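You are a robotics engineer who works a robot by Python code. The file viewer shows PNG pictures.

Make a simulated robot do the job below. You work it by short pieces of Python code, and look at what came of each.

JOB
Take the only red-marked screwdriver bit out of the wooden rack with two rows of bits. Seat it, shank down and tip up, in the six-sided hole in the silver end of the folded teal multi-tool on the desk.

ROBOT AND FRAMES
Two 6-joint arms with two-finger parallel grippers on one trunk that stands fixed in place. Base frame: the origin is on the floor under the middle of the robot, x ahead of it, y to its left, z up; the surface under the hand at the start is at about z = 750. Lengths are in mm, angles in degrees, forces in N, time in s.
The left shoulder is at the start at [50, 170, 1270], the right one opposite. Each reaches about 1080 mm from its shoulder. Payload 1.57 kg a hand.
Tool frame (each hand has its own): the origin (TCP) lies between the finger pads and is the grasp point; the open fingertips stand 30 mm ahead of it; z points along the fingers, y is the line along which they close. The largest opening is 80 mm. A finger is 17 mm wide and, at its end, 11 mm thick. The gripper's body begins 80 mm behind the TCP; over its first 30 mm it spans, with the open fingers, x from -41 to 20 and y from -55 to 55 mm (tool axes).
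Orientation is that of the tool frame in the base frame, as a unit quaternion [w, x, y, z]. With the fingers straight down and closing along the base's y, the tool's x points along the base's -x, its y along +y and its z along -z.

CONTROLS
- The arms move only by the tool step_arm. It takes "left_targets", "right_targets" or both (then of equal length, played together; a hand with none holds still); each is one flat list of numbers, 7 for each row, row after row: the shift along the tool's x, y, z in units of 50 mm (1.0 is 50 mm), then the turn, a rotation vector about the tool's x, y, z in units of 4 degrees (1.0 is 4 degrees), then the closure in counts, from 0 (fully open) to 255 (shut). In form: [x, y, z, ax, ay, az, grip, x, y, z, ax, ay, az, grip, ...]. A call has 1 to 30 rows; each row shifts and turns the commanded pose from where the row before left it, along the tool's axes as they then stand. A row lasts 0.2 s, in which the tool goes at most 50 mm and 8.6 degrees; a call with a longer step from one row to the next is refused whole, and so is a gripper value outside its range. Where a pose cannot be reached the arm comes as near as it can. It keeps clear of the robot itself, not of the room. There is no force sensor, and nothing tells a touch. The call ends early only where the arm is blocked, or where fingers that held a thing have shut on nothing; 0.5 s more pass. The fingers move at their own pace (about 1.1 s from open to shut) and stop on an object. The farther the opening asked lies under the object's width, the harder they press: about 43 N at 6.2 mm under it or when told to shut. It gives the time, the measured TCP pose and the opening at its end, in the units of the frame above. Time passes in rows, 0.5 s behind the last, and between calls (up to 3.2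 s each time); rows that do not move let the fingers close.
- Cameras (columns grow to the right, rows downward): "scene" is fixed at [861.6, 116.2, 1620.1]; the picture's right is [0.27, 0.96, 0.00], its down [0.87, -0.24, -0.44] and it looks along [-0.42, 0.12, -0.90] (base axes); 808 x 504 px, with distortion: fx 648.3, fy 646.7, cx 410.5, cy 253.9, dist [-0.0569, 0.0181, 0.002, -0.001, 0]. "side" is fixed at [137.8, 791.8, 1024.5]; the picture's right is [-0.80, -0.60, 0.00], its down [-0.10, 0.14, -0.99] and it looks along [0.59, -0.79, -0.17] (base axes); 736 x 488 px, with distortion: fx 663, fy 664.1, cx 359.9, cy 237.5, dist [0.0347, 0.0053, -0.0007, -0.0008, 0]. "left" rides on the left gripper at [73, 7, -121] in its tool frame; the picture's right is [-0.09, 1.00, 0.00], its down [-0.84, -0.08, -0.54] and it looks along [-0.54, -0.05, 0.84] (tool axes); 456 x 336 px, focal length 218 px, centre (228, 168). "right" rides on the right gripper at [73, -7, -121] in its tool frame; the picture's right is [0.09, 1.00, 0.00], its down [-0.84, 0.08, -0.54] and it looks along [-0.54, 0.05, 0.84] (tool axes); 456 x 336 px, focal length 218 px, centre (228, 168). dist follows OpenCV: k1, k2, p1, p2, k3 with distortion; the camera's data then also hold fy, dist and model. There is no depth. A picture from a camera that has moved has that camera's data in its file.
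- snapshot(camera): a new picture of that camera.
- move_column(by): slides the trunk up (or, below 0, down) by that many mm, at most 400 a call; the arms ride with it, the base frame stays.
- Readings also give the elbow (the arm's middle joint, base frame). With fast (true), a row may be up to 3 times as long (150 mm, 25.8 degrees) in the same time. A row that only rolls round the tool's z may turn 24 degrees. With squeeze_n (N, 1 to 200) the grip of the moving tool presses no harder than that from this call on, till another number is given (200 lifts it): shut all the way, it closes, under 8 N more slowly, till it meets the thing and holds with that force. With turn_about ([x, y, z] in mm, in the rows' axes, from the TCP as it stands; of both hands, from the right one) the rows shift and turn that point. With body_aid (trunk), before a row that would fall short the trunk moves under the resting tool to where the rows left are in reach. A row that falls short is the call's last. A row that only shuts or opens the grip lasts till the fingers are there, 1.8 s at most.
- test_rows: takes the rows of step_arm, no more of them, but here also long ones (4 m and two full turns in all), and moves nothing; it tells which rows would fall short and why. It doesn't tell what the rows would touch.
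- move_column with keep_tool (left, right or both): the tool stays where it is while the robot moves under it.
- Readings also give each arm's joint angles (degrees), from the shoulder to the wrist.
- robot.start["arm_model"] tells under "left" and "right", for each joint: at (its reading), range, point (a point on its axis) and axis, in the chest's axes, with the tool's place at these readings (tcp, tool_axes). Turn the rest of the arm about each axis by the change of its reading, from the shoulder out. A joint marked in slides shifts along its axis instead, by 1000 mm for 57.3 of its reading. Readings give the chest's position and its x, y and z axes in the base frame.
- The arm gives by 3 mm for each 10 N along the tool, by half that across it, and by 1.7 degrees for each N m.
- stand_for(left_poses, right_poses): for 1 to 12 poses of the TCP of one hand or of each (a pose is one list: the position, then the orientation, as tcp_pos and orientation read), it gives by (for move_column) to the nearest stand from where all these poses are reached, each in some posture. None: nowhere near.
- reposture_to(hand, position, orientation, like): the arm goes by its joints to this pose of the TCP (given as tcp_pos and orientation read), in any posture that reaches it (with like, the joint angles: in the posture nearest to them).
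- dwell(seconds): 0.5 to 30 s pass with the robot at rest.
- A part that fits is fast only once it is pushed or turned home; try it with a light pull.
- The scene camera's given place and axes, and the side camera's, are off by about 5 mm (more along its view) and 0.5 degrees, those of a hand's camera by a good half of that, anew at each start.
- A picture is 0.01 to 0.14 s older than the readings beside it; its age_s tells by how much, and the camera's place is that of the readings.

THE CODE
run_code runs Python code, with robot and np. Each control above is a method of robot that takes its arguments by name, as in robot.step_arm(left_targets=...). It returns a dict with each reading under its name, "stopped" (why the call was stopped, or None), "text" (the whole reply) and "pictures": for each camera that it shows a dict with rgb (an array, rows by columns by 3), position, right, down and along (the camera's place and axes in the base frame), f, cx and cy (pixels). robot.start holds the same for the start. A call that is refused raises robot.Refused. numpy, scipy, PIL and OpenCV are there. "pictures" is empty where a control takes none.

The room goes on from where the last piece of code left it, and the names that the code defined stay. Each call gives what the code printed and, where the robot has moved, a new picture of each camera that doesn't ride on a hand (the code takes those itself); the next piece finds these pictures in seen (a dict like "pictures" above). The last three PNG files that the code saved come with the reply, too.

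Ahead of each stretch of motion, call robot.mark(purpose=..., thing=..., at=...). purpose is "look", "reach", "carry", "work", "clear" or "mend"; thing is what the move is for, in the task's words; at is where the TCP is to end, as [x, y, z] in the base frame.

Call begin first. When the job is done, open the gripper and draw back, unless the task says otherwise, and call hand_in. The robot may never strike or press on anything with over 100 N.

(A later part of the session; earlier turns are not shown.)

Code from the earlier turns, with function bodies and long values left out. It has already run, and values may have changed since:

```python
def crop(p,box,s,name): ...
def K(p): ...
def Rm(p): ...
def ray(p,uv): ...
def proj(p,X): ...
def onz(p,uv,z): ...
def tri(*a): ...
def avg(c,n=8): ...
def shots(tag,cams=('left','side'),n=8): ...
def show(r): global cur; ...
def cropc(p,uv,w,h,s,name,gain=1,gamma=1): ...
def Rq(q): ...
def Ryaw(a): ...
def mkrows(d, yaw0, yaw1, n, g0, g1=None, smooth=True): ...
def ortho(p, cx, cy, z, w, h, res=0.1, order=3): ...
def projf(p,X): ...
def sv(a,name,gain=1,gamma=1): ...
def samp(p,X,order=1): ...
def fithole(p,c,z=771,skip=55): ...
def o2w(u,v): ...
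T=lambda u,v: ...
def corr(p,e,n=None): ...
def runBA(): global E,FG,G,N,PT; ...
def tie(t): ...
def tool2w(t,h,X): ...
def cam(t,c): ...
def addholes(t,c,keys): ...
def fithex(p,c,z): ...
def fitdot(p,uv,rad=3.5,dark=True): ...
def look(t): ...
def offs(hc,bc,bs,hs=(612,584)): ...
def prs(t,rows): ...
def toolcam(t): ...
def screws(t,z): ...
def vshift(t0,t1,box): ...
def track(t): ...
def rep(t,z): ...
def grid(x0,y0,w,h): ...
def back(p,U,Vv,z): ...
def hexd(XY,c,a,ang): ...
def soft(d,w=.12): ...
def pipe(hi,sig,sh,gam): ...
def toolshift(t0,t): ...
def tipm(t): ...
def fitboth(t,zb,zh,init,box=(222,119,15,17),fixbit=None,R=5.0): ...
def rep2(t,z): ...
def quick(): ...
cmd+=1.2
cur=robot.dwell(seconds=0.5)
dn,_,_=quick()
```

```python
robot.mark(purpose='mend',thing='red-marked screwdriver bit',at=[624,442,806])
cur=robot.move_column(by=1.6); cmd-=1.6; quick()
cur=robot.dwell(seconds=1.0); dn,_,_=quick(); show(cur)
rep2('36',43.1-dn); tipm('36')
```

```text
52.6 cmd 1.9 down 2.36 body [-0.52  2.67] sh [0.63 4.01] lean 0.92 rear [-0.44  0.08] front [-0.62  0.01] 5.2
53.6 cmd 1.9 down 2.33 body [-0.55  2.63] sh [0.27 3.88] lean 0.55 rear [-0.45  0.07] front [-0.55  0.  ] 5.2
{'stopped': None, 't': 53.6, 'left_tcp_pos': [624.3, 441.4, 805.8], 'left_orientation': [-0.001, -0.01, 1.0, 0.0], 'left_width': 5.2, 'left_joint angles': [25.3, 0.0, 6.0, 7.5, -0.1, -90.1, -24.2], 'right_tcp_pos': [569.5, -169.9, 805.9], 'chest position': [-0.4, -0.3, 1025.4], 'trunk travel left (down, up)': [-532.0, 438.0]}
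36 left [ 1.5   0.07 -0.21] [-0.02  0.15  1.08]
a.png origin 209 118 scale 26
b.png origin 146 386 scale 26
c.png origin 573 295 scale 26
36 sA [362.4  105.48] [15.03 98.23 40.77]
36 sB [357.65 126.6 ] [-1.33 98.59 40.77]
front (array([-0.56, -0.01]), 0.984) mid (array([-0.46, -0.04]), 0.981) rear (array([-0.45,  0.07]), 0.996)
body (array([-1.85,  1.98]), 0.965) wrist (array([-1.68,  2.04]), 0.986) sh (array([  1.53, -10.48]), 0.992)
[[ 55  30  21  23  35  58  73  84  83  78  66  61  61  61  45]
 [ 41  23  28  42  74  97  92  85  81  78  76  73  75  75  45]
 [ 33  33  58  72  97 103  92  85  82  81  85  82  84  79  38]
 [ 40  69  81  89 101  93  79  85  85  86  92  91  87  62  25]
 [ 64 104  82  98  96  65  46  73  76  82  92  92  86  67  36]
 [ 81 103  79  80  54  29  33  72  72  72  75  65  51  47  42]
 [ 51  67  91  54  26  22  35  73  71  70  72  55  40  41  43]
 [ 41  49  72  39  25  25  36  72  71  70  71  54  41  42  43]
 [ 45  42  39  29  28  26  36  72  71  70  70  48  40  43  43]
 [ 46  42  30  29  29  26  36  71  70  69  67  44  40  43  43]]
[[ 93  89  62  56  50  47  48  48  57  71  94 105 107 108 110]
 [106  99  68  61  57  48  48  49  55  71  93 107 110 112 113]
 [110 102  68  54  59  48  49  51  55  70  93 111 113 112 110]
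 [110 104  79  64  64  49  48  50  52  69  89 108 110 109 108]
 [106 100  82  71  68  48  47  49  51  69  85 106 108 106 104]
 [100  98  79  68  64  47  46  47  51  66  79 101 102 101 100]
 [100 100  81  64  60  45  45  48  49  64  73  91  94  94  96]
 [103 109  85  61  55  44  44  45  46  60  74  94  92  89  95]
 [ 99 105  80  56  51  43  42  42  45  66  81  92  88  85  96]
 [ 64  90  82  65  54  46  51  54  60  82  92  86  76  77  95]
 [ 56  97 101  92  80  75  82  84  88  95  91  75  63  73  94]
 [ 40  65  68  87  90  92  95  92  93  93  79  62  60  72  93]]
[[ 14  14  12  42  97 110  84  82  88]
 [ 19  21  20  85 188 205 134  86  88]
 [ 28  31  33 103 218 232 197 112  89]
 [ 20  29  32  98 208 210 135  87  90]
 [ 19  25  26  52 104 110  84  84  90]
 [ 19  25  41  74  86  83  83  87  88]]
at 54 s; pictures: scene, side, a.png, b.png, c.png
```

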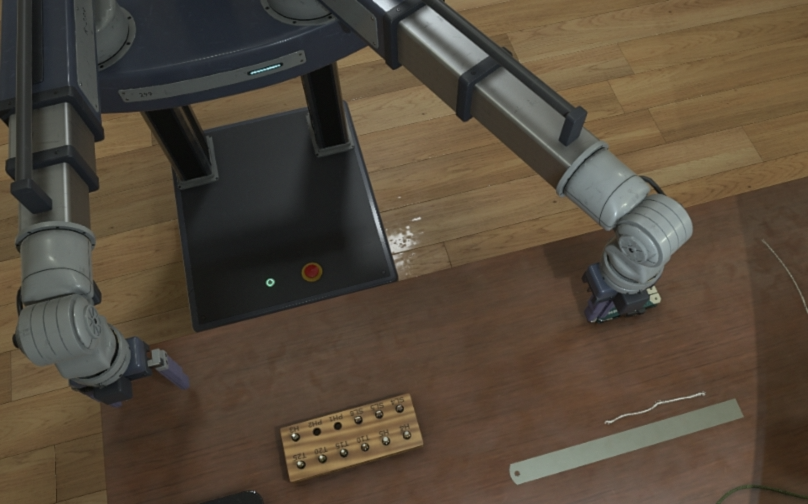

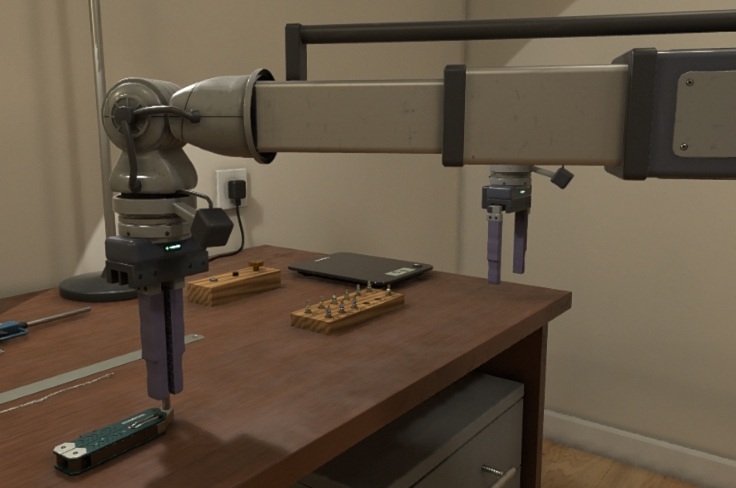

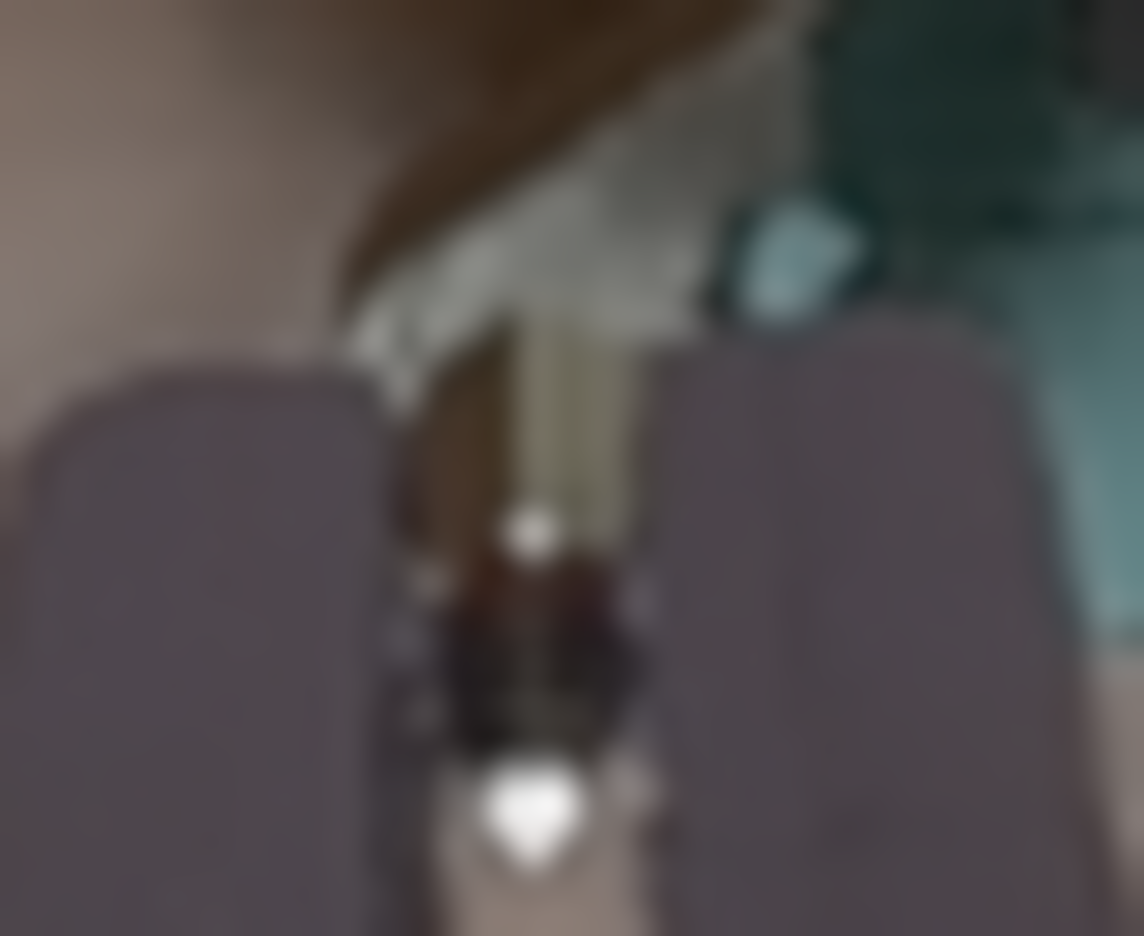

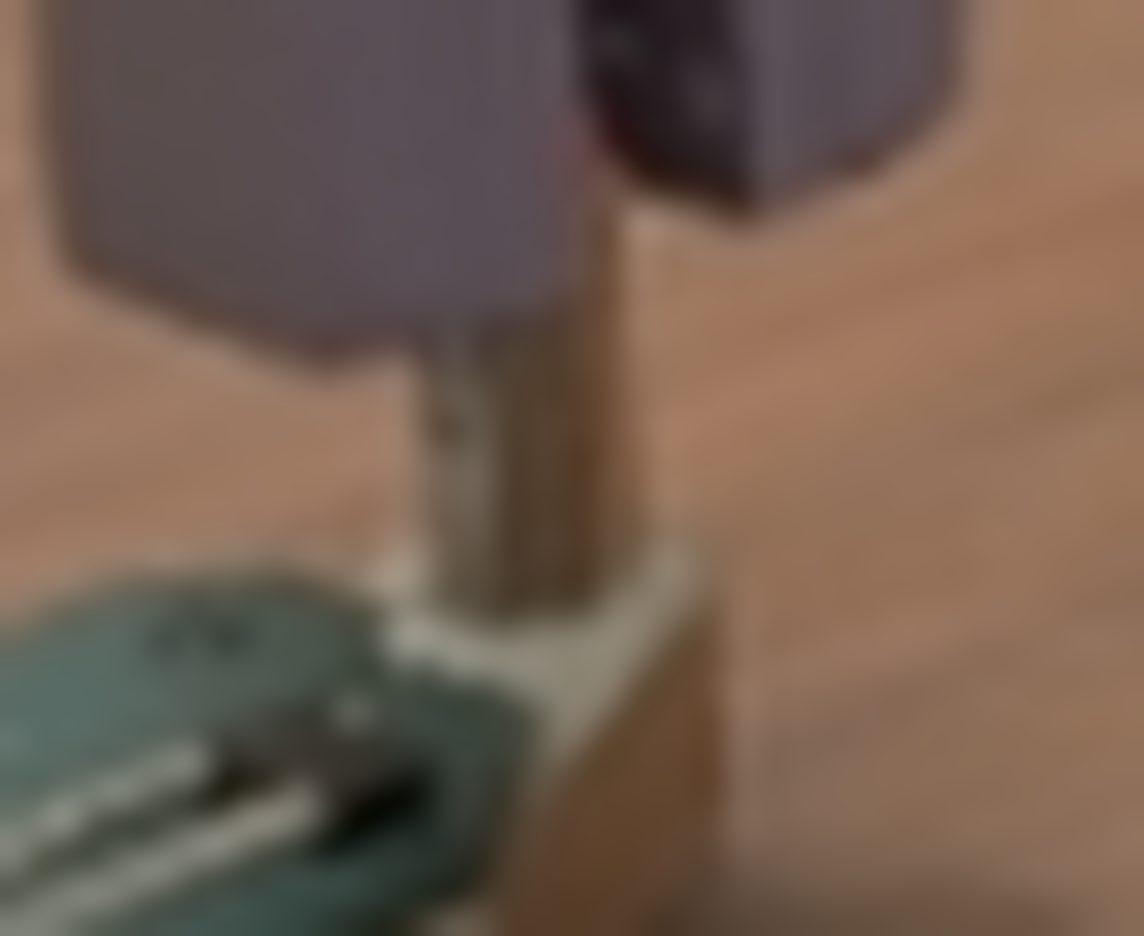

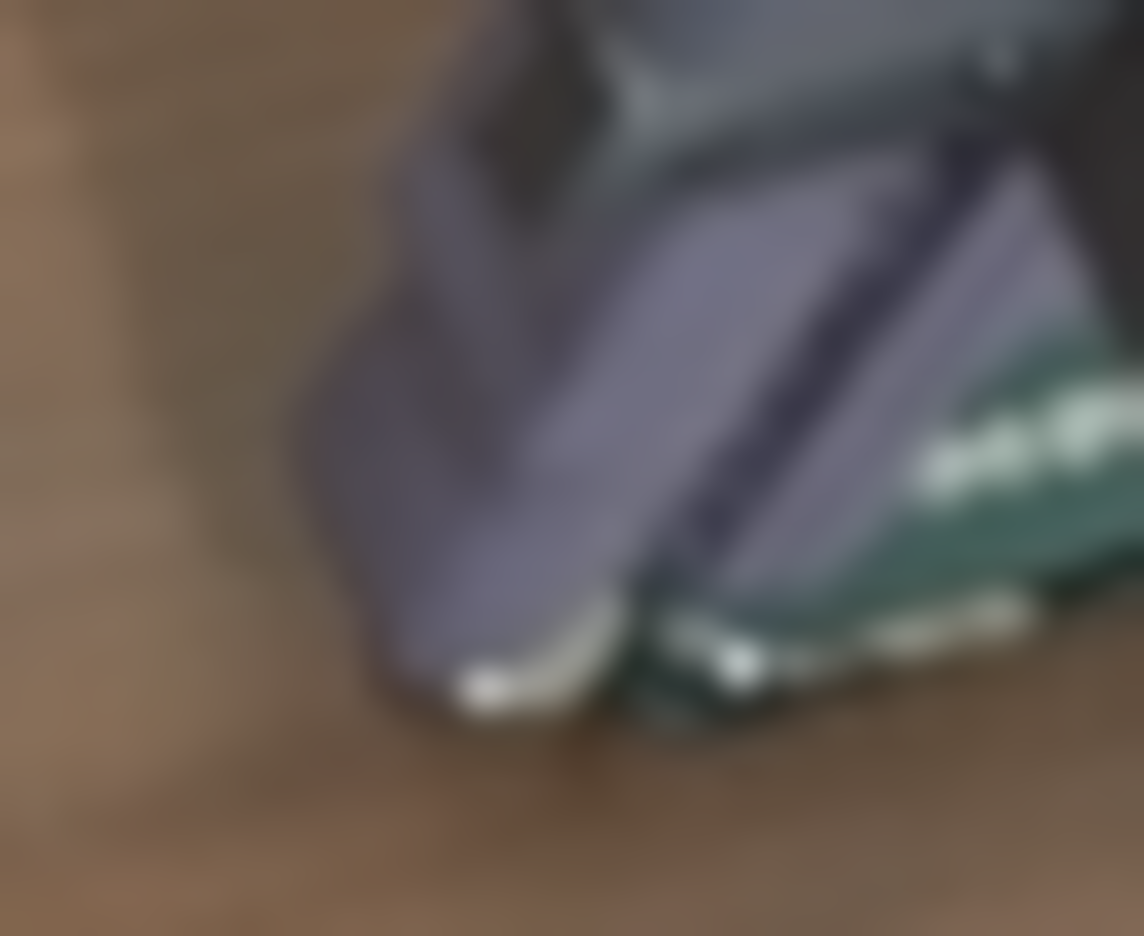

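```python
robot.mark(purpose='work',thing='red-marked screwdriver bit into the six-sided hole',at=[624,442,796])
cur=robot.step_arm(left_targets=mkrows([1.0,0.0,0],1.3,2.3,4,255,smooth=False)); quick()
cur=robot.dwell(seconds=0.5); dn,_,_=quick(); show(cur)
rep2('37',43.1-dn); tipm('37')
```

```text
54.6 cmd 1.9 down 2.11 body [-1.72  2.38] sh [-0.19  3.3 ] lean 0.05 rear [-1.42  0.57] front [-1.52  0.43] 5.2
55.1 cmd 1.9 down 2.01 body [-1.43  2.27] sh [-0.22  3.27] lean 0.02 rear [-1.41  0.57] front [-1.53  0.43] 5.2
{'stopped': None, 't': 55.1, 'left_tcp_pos': [625.6, 443.4, 805.9], 'left_orientation': [-0.001, -0.019, 1.0, -0.001], 'left_width': 5.2, 'left_joint angles': [25.3, 0.0, 6.0, 7.5, 0.0, -90.2, -23.3], 'right_tcp_pos': [569.8, -169.7, 806.3], 'chest position': [0.3, 0.3, 1025.8], 'trunk travel left (down, up)': [-532.0, 438.0]}
37 left [0.82 1.1  0.  ] [-0.14  0.25  2.12]
a.png origin 209 118 scale 26
b.png origin 146 386 scale 26
c.png origin 573 295 scale 26
37 sA [363.06 106.53] [14.09 99.08 41.09]
37 sB [358.23 127.57] [-2.32 99.41 41.09]
front (array([-1.54,  0.42]), 0.967) mid (array([-6.45,  2.79]), 0.936) rear (array([-1.41,  0.58]), 0.992)
body (array([-2.66,  1.61]), 0.973) wrist (array([-3.23,  1.72]), 0.98) sh (array([  1.04, -11.2 ]), 0.992)
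[[ 65  37  22  26  34  51  64  79  89  93  89  93  92  92  94]
 [ 62  31  29  42  57  77  76  80  88  94  93 102 103 103  97]
 [ 55  32  47  48  62  81  77  80  84  96 101 110 109 107  86]
 [ 53  38  49  49  62  74  61  58  62  87 105 116 116 112  76]
 [ 56  50  60  50  51  54  44  71  71  63  75 101 109 110  85]
 [ 58  58  70  50  34  30  36  73  73  68  68  58  55  58  51]
 [ 44  49  70  46  29  25  37  72  71  71  71  52  39  39  41]
 [ 41  49  79  55  31  26  37  72  72  71  72  54  42  43  43]
 [ 43  52  87  60  32  26  37  72  71  70  70  49  41  43  44]
 [ 44  46  65  54  33  27  37  70  70  69  69  46  41  43  43]]
[[ 98  69  46  56  56  58  59  61  67  87 105 106 107 108 110]
 [103  73  47  54  57  60  60  61  66  84 104 108 110 112 112]
 [106  79  48  50  54  54  55  58  66  83 109 112 112 111 109]
 [108  84  56  54  53  55  55  57  66  81 109 109 108 108 108]
 [102  82  59  55  51  56  57  59  64  75 106 106 106 106 104]
 [ 96  80  58  54  50  58  58  60  62  72 103 103 102 102 101]
 [ 97  84  58  50  48  58  59  60  59  67  92  97  96  97  98]
 [112 102  66  48  41  56  59  60  56  67  89  93  95  96  97]
 [124 102  60  44  38  54  57  57  58  79  92  88  89  96  98]
 [111  93  59  39  36  50  56  60  74  89  89  77  80  94  98]
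 [108 109  93  67  62  72  76  79  89  91  78  64  78  95  96]
 [ 98 103 124 102  93  95  90  89  92  82  64  60  77  94  95]]
[[ 13  13  11  39  92 109  85  85  91]
 [ 18  20  18  79 179 204 134  88  92]
 [ 26  31  33 102 216 232 197 113  92]
 [ 19  27  31  98 208 210 135  88  91]
 [ 17  21  21  49 103 110  83  84  90]
 [ 18  23  37  69  84  81  82  86  88]]
at 55 s; pictures: scene, side, a.png, b.png, c.png
```

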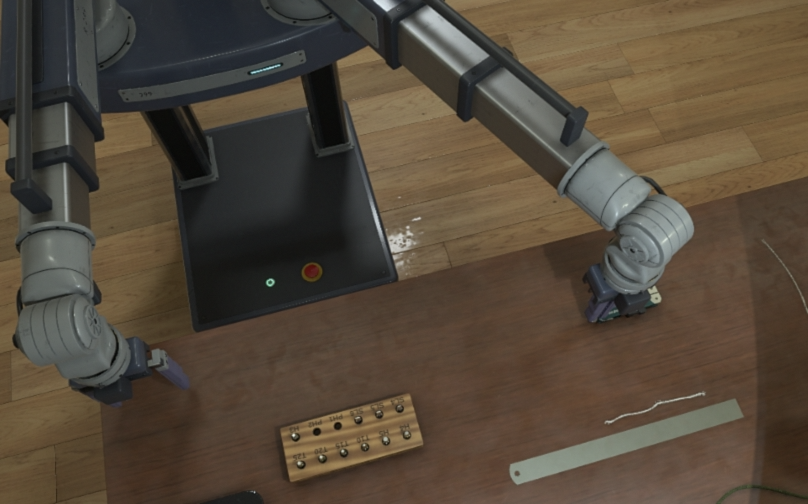

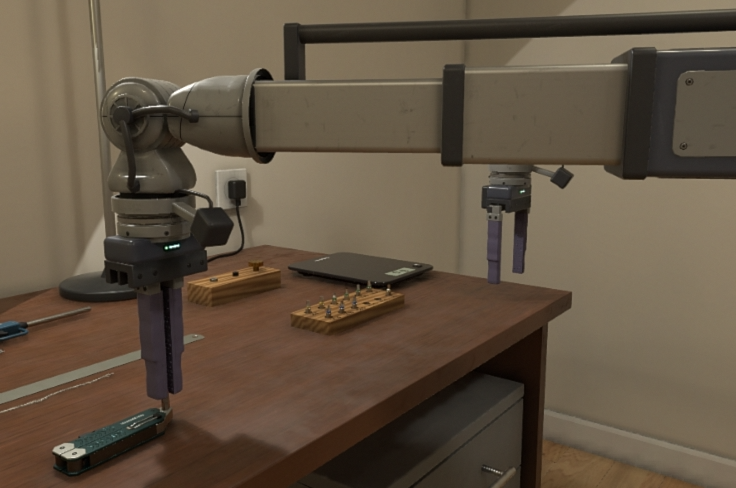

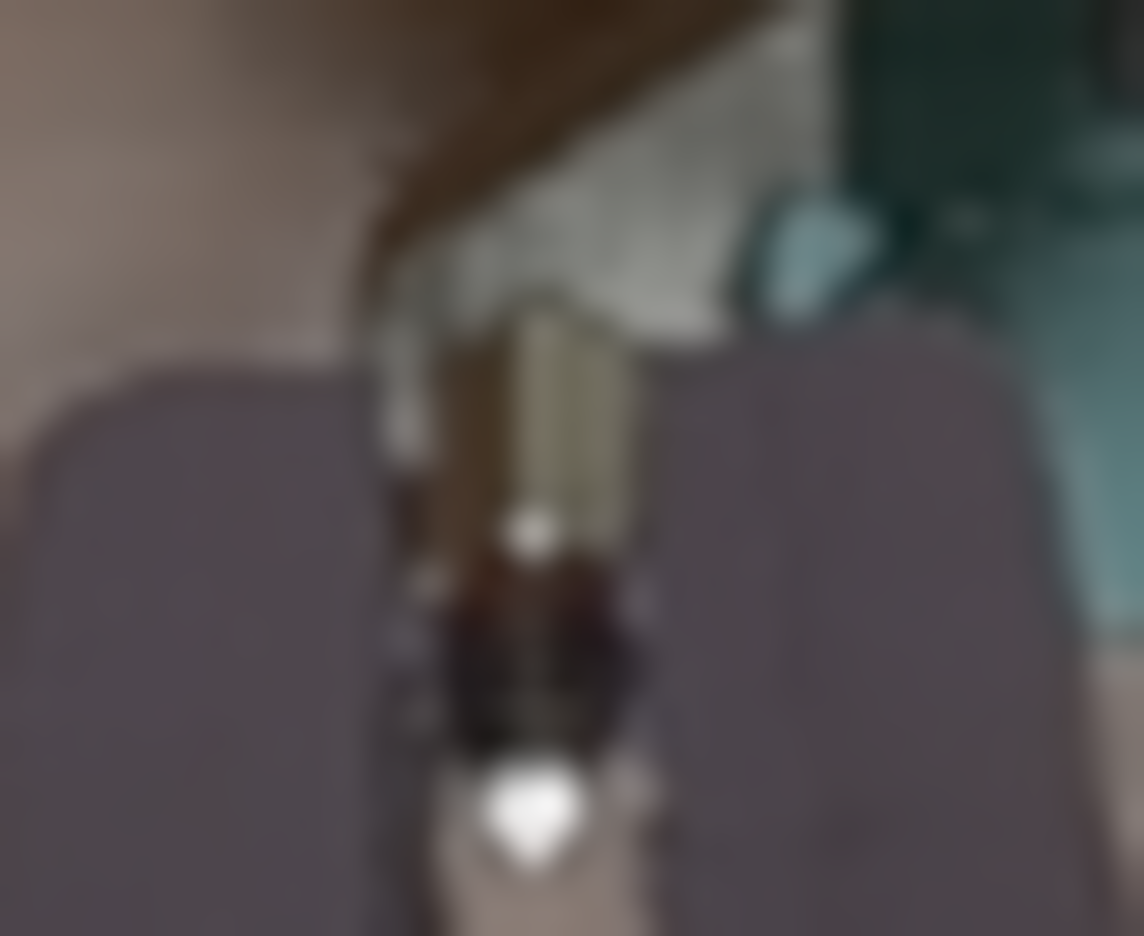

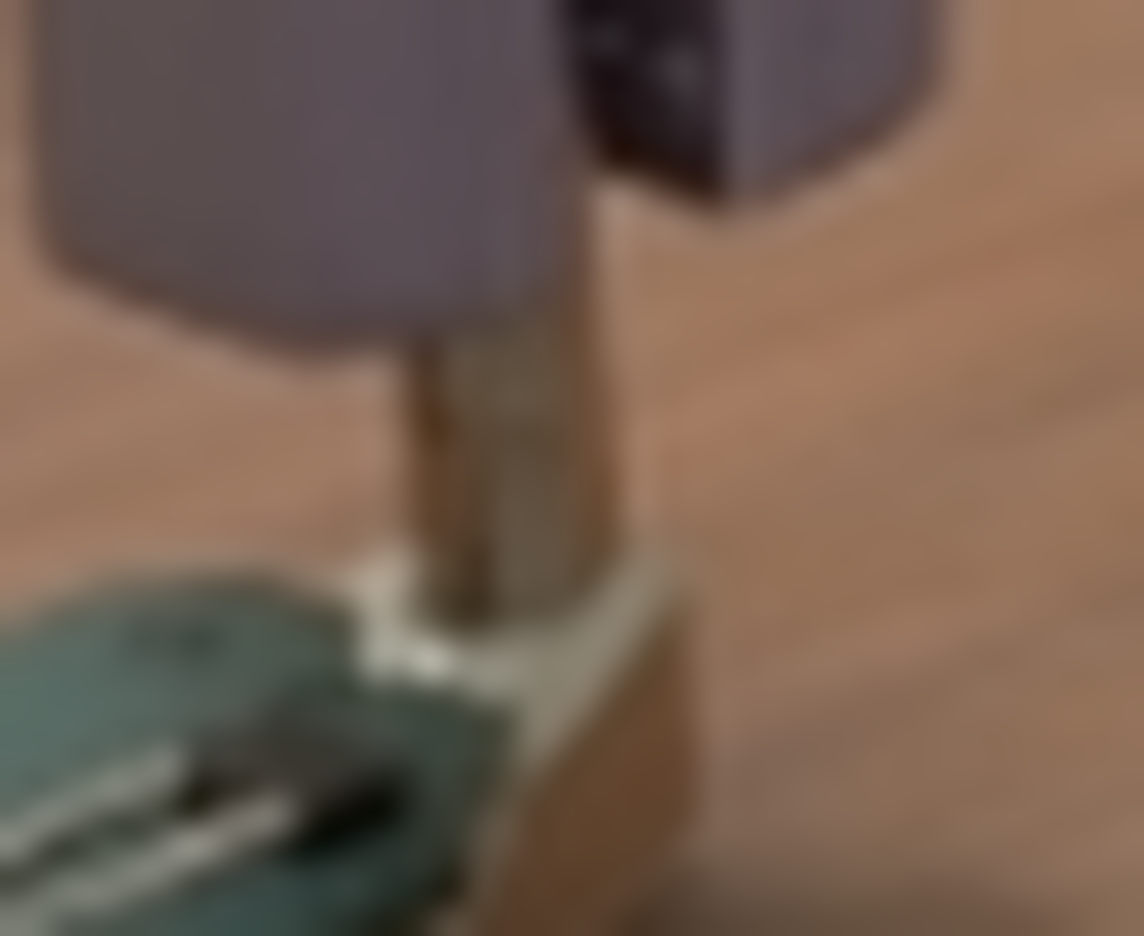

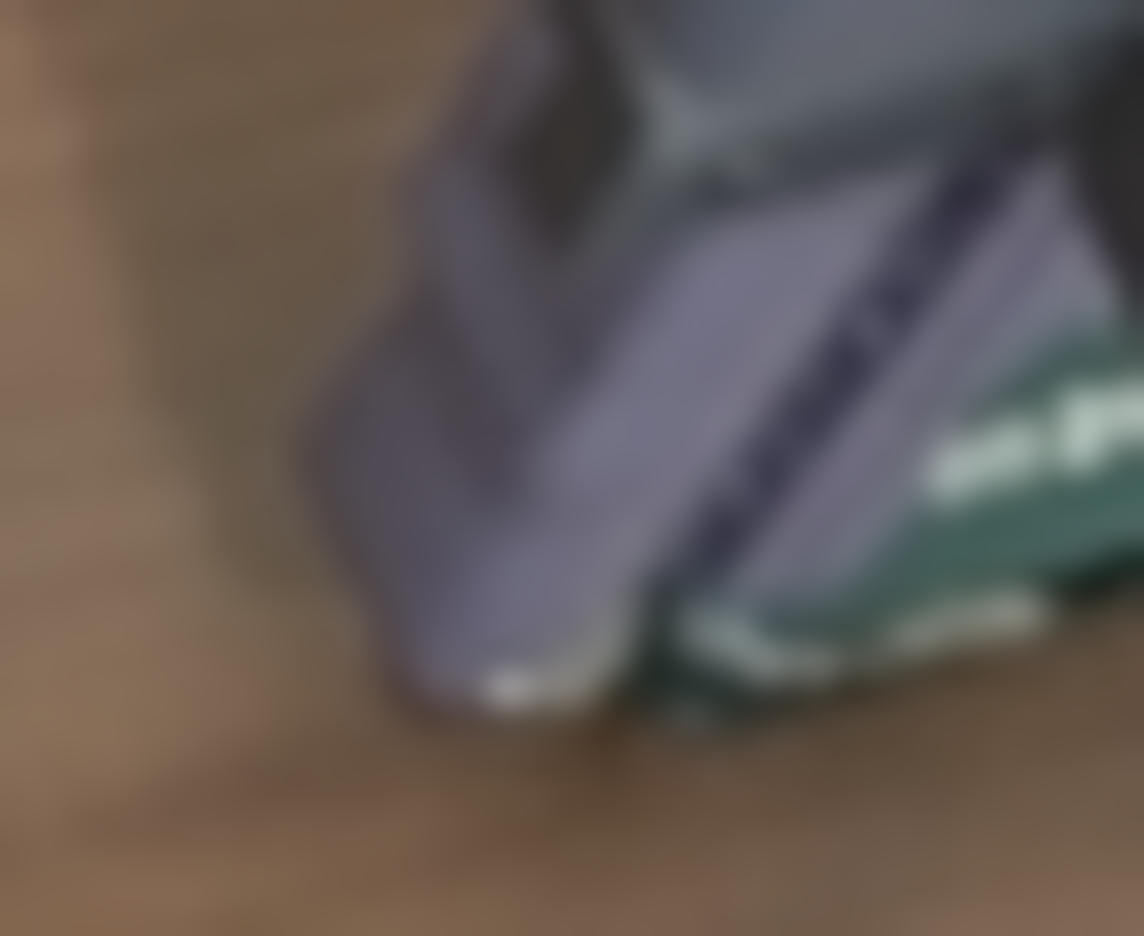

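```python
robot.mark(purpose='work',thing='red-marked screwdriver bit into the six-sided hole',at=[625,444,796])
cur=robot.move_column(by=-1.0); cmd+=1.0; quick()
cur=robot.step_arm(left_targets=mkrows([0.0,1.5,0],2.3,2.3,5,255,smooth=False)); quick()
cur=robot.dwell(seconds=0.5); dn,_,_=quick(); show(cur)
rep2('38',43.1-dn); tipm('38')
```

```text
55.6 cmd 2.9 down 2.2 body [-1.44  2.49] sh [0.03 3.69] lean 0.3 rear [-1.41  0.51] front [-1.47  0.32] 5.2
56.7 cmd 2.9 down 2.42 body [-1.96  2.74] sh [1.03 4.21] lean 1.34 rear [-1.44  0.45] front [-1.47  0.29] 5.5
57.2 cmd 2.9 down 2.5 body [-2.2   2.82] sh [0.99 4.28] lean 1.3 rear [-1.39  0.15] front [-1.52  0.26] 5.3
{'stopped': None, 't': 57.2, 'left_tcp_pos': [625.7, 443.9, 805.6], 'left_orientation': [-0.002, -0.017, 1.0, -0.002], 'left_width': 5.3, 'left_joint angles': [25.4, 0.0, 6.1, 7.6, 0.1, -90.2, -23.4], 'right_tcp_pos': [569.7, -169.8, 805.6], 'chest position': [-0.3, 0.1, 1025.7], 'trunk travel left (down, up)': [-531.0, 439.0]}
38 left [ 1.16  0.95 -1.2 ] [-0.17  0.17  2.05]
a.png origin 209 118 scale 26
b.png origin 146 386 scale 26
c.png origin 573 295 scale 26
38 sA [363.2  106.71] [14.12 98.92 40.6 ]
38 sB [346.48 122.7 ] [ 2.72 89.31 40.6 ]
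front (array([-1.53,  0.27]), 0.976) mid (array([-1.65,  0.19]), 0.949) rear (array([-1.39,  0.15]), 0.994)
body (array([-3.49,  2.24]), 0.964) wrist (array([-4.23,  2.34]), 0.976) sh (array([  2.26, -10.2 ]), 0.993)
[[ 55  39  36  37  52  79  96  95  95  93  83  76  75  74  60]
 [ 44  34  47  66  85  99 100  96  94  95  92  91  91  90  65]
 [ 39  54  83  97  99 102  98  95  97 100 102 101 100  97  47]
 [ 58 105 106 102  99  98  76  70  91 102 105 107 105 100  44]
 [ 85 136 109  98  82  60  52  68  66  64  77  96 100  98  55]
 [ 91 119 107  75  44  32  41  70  67  67  69  53  53  56  45]
 [ 53  70  98  53  28  30  39  69  69  71  71  42  39  42  44]
 [ 42  46  63  37  30  31  38  70  69  71  71  42  41  45  44]
 [ 46  43  39  32  32  31  38  71  69  70  70  43  40  44  44]
 [ 47  44  34  32  32  29  38  71  70  67  70  79  48  41  44]]
[[ 80  53  44  44  46  55  56  61  72 101 106 106 107 108 110]
 [ 96  62  47  46  47  55  55  59  71  98 105 107 110 112 113]
 [101  68  48  46  47  48  49  54  70  97 110 111 112 111 109]
 [103  74  50  47  48  50  50  54  68  93 110 109 109 108 108]
 [ 99  75  53  49  51  53  53  56  67  87 107 108 107 106 106]
 [ 94  74  54  52  53  56  56  60  65  81 103 104 104 103 102]
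 [ 96  76  53  51  52  57  56  62  63  70  92  96  98  98 100]
 [111  86  52  48  51  53  53  61  61  66  86  90  95  98  99]
 [125  98  57  46  50  52  51  57  62  74  90  86  88  97  99]
 [115  95  59  45  52  59  58  62  72  82  89  77  81  96  99]
 [113 110  93  73  76  84  82  81  87  86  80  66  79  96  97]
 [ 99 102 126 103  96  97  91  89  92  89  70  62  77  94  95]]
[[ 12  12  11  27  71 109  88  87  93]
 [ 18  18  12  43 128 195 136  90  94]
 [ 27  27  25 101 214 235 201 116  93]
 [ 22  21  19 101 214 223 139  89  91]
 [ 14  16  13  46 127 184 110  83  90]
 [ 18  22  28  55  88 107  86  86  89]]
at 57 s; pictures: scene, side, a.png, b.png, c.png
```

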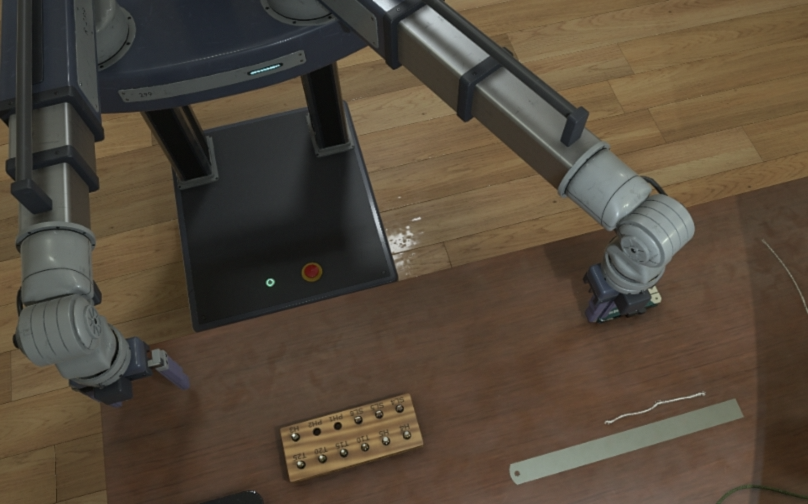

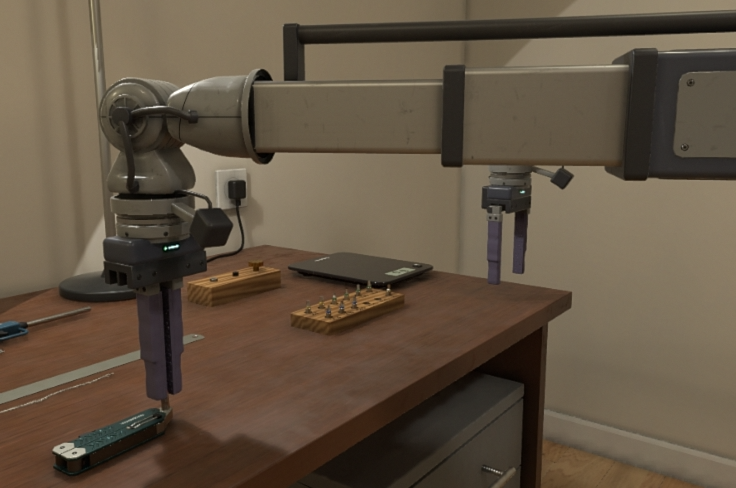

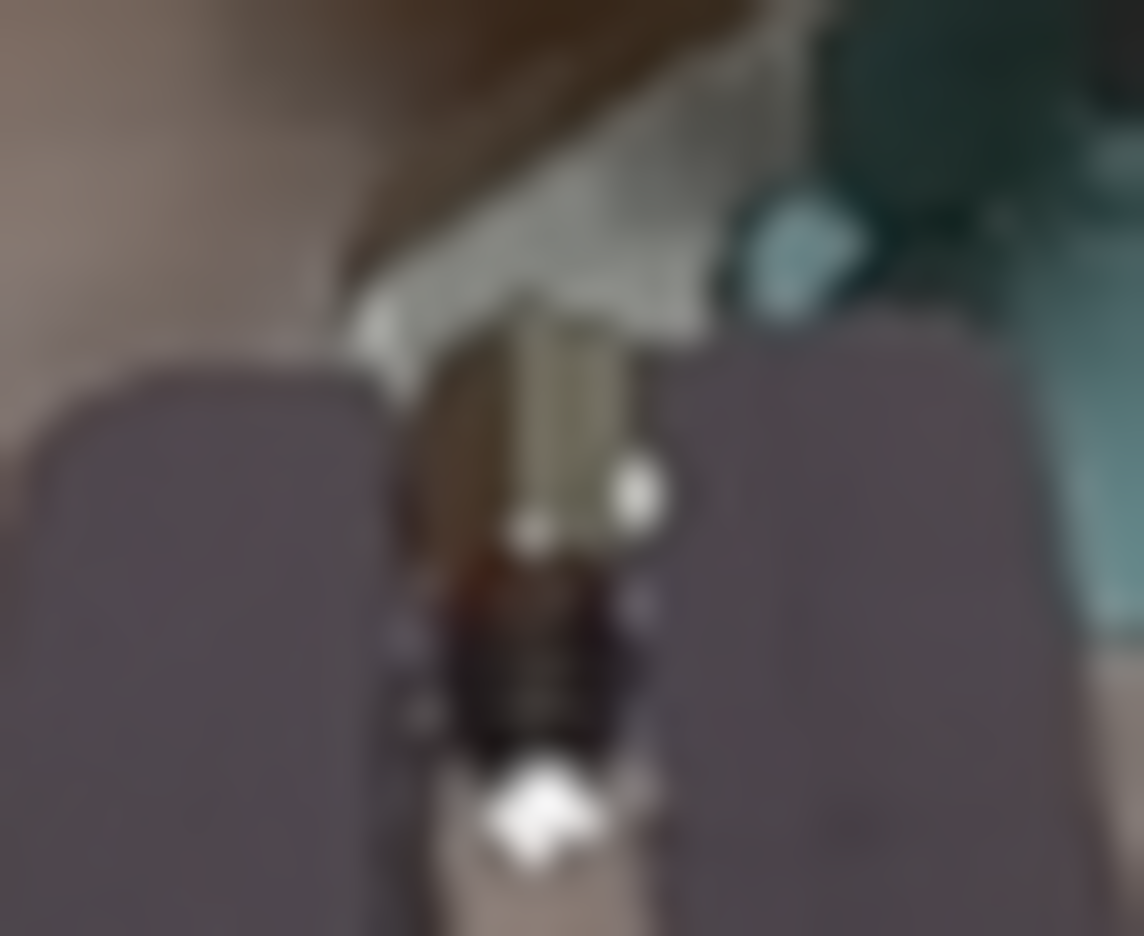

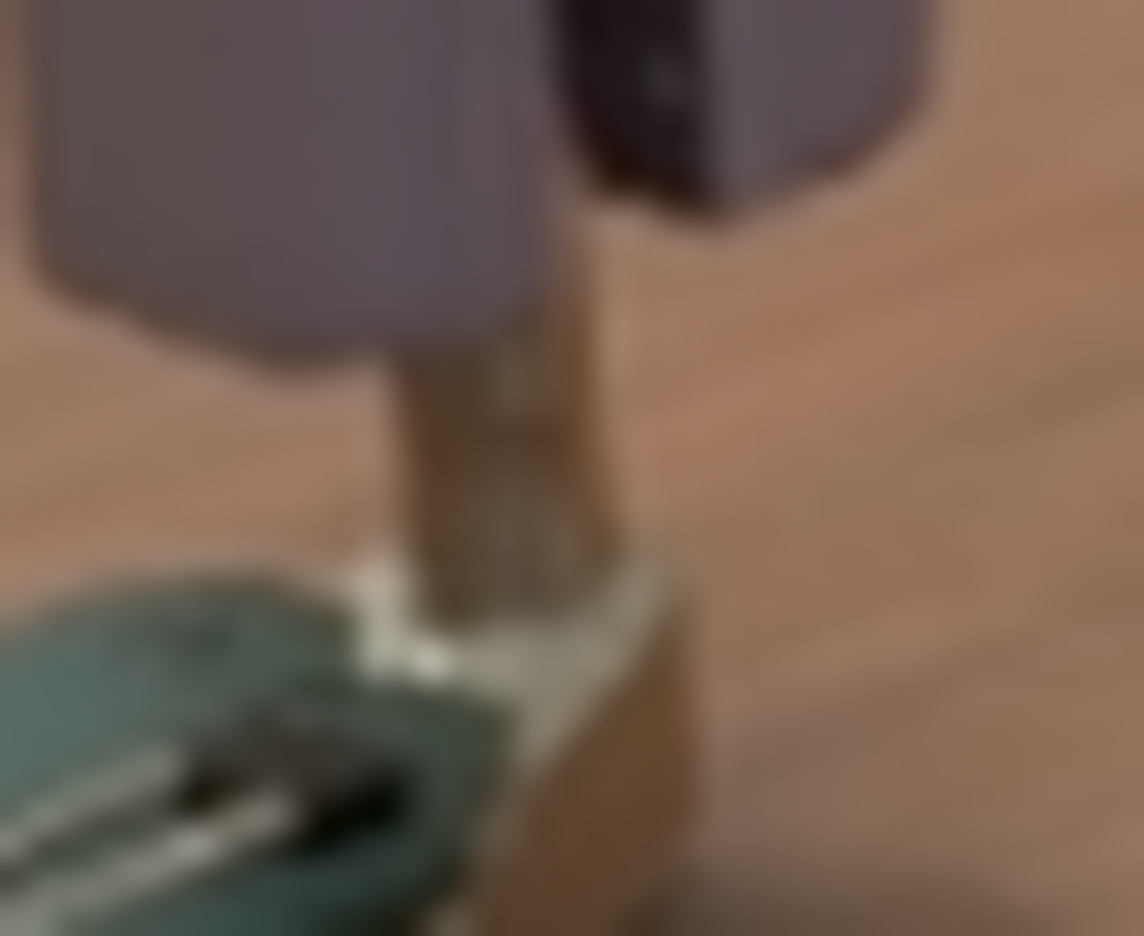

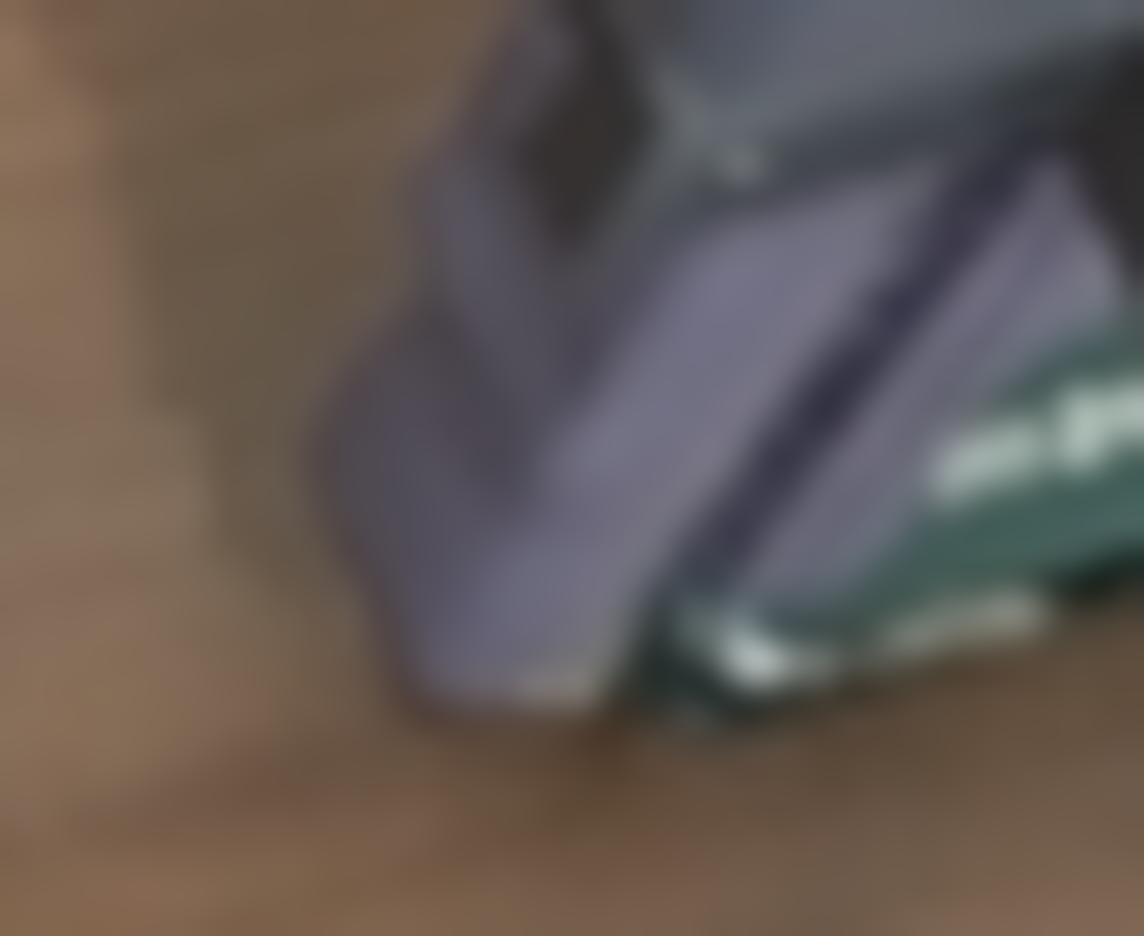

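```python
robot.mark(purpose='work',thing='red-marked screwdriver bit into the six-sided hole',at=[625,444,796])
cur=robot.step_arm(left_targets=mkrows([-0.1,0.9,0],2.3,2.3,4,255,smooth=False)); quick()
cur=robot.dwell(seconds=0.5); dn,_,_=quick(); show(cur)
def screws(t,z):
    q=toolcam(t)
    for n,X in [('sA',(14.2,98.6,z)),('sB',(-2.2,98.9,z))]:
        uv=fitdot(q,projf(q,X)[0],3.5); print(t,n,uv,onz(q,uv,z))
rep2('39',43.1-dn); tipm('39')
```

```text
58.4 cmd 2.9 down 3.55 body [-4.79  4.01] sh [0.15 4.96] lean 0.51 rear [-3.37  1.56] front [-3.33  1.01] 5.4
58.9 cmd 2.9 down 3.5 body [-4.55  3.96] sh [0.19 4.78] lean 0.54 rear [-3.46  1.62] front [-3.28  1.04] 5.4
{'stopped': None, 't': 58.9, 'left_tcp_pos': [625.7, 444.1, 803.6], 'left_orientation': [-0.002, -0.018, 1.0, -0.001], 'left_width': 5.4, 'left_joint angles': [25.6, 0.0, 6.1, 7.6, 0.0, -90.2, -23.5], 'right_tcp_pos': [571.1, -169.6, 805.4], 'chest position': [1.2, 0.8, 1024.8], 'trunk travel left (down, up)': [-531.0, 439.0]}
39 left [ 0.73  0.06 -1.35] [-0.14  0.2   2.07]
a.png origin 209 118 scale 26
b.png origin 146 386 scale 26
c.png origin 573 295 scale 26
39 sA [362.47 106.36] [14.79 97.73 39.6 ]
39 sB [357.65 127.46] [-1.5  98.05 39.6 ]
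front (array([-3.29,  1.06]), 0.979) mid (array([-3.08,  1.23]), 0.946) rear (array([-3.45,  1.64]), 0.991)
body (array([-5.74,  3.32]), 0.966) wrist (array([-6.62,  3.01]), 0.979) sh (array([ 1.45, -9.62]), 0.995)
[[ 38  32  34  35  36  40  38  36  37  37  36  34  34  32  27]
 [ 35  37  40  40  33  34  37  38  37  37  37  36  34  32  45]
 [ 31  44  43  33  30  34  36  37  38  36  37  37  32  27  54]
 [ 37  50  32  29  31  31  27  37  38  36  36  35  30  21  49]
 [ 54  54  31  31  30  27  34  55  49  40  35  33  33  28  41]
 [ 57  48  35  30  28  31  34  56  55  51  51  74  48  39  43]
 [ 46  43  28  29  30  32  35  55  55  50  80 146  77  39  43]
 [ 45  43  26  30  31  31  31  55  55  49  75 140  71  37  43]
 [ 46  43  28  30  31  30  31  55  54  48  77 146  74  36  43]
 [ 46  41  31  30  30  29  32  54  53  45  89 175  87  35  43]]
[[ 45  42  48  53  53  62  86 106 108 108 106 107 108 109 111]
 [ 41  40  53  59  58  60  83 103 105 105 106 108 111 114 114]
 [ 45  43  53  60  61  61  81 100 107 110 111 112 112 111 109]
 [ 48  49  51  53  54  61  80 102 111 112 111 109 109 108 108]
 [ 43  47  53  54  56  62  78 102 110 110 108 107 107 107 105]
 [ 45  48  56  58  59  64  74  97 108 109 106 105 104 103 102]
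 [ 44  48  57  60  62  66  70  90 102 103 102 101  99  99  99]
 [ 43  49  59  61  62  65  66  76  83  90  97  98 100 100 100]
 [ 41  48  58  55  56  64  66  72  77  80  91  97 100 101 101]
 [ 42  52  57  53  55  65  70  74  77  81  88  96  99 100 101]
 [ 65  64  59  59  65  74  82  81  80  82  79  94  99  99  98]
 [ 99  87  81  84  86  88  88  86  80  69  73  93  96  96  97]]
[[ 17  15  14  31  72 103  87  86  91]
 [ 16  15  10  41 121 176 105  80  88]
 [ 27  26  22  98 209 217 131  82  85]
 [ 21  22  18  99 211 226 183 105  83]
 [ 14  21  14  59 143 183 126  84  83]
 [ 18  22  26  53  89 103  83  81  84]]
at 59 s; pictures: scene, side, a.png, b.png, c.png
```

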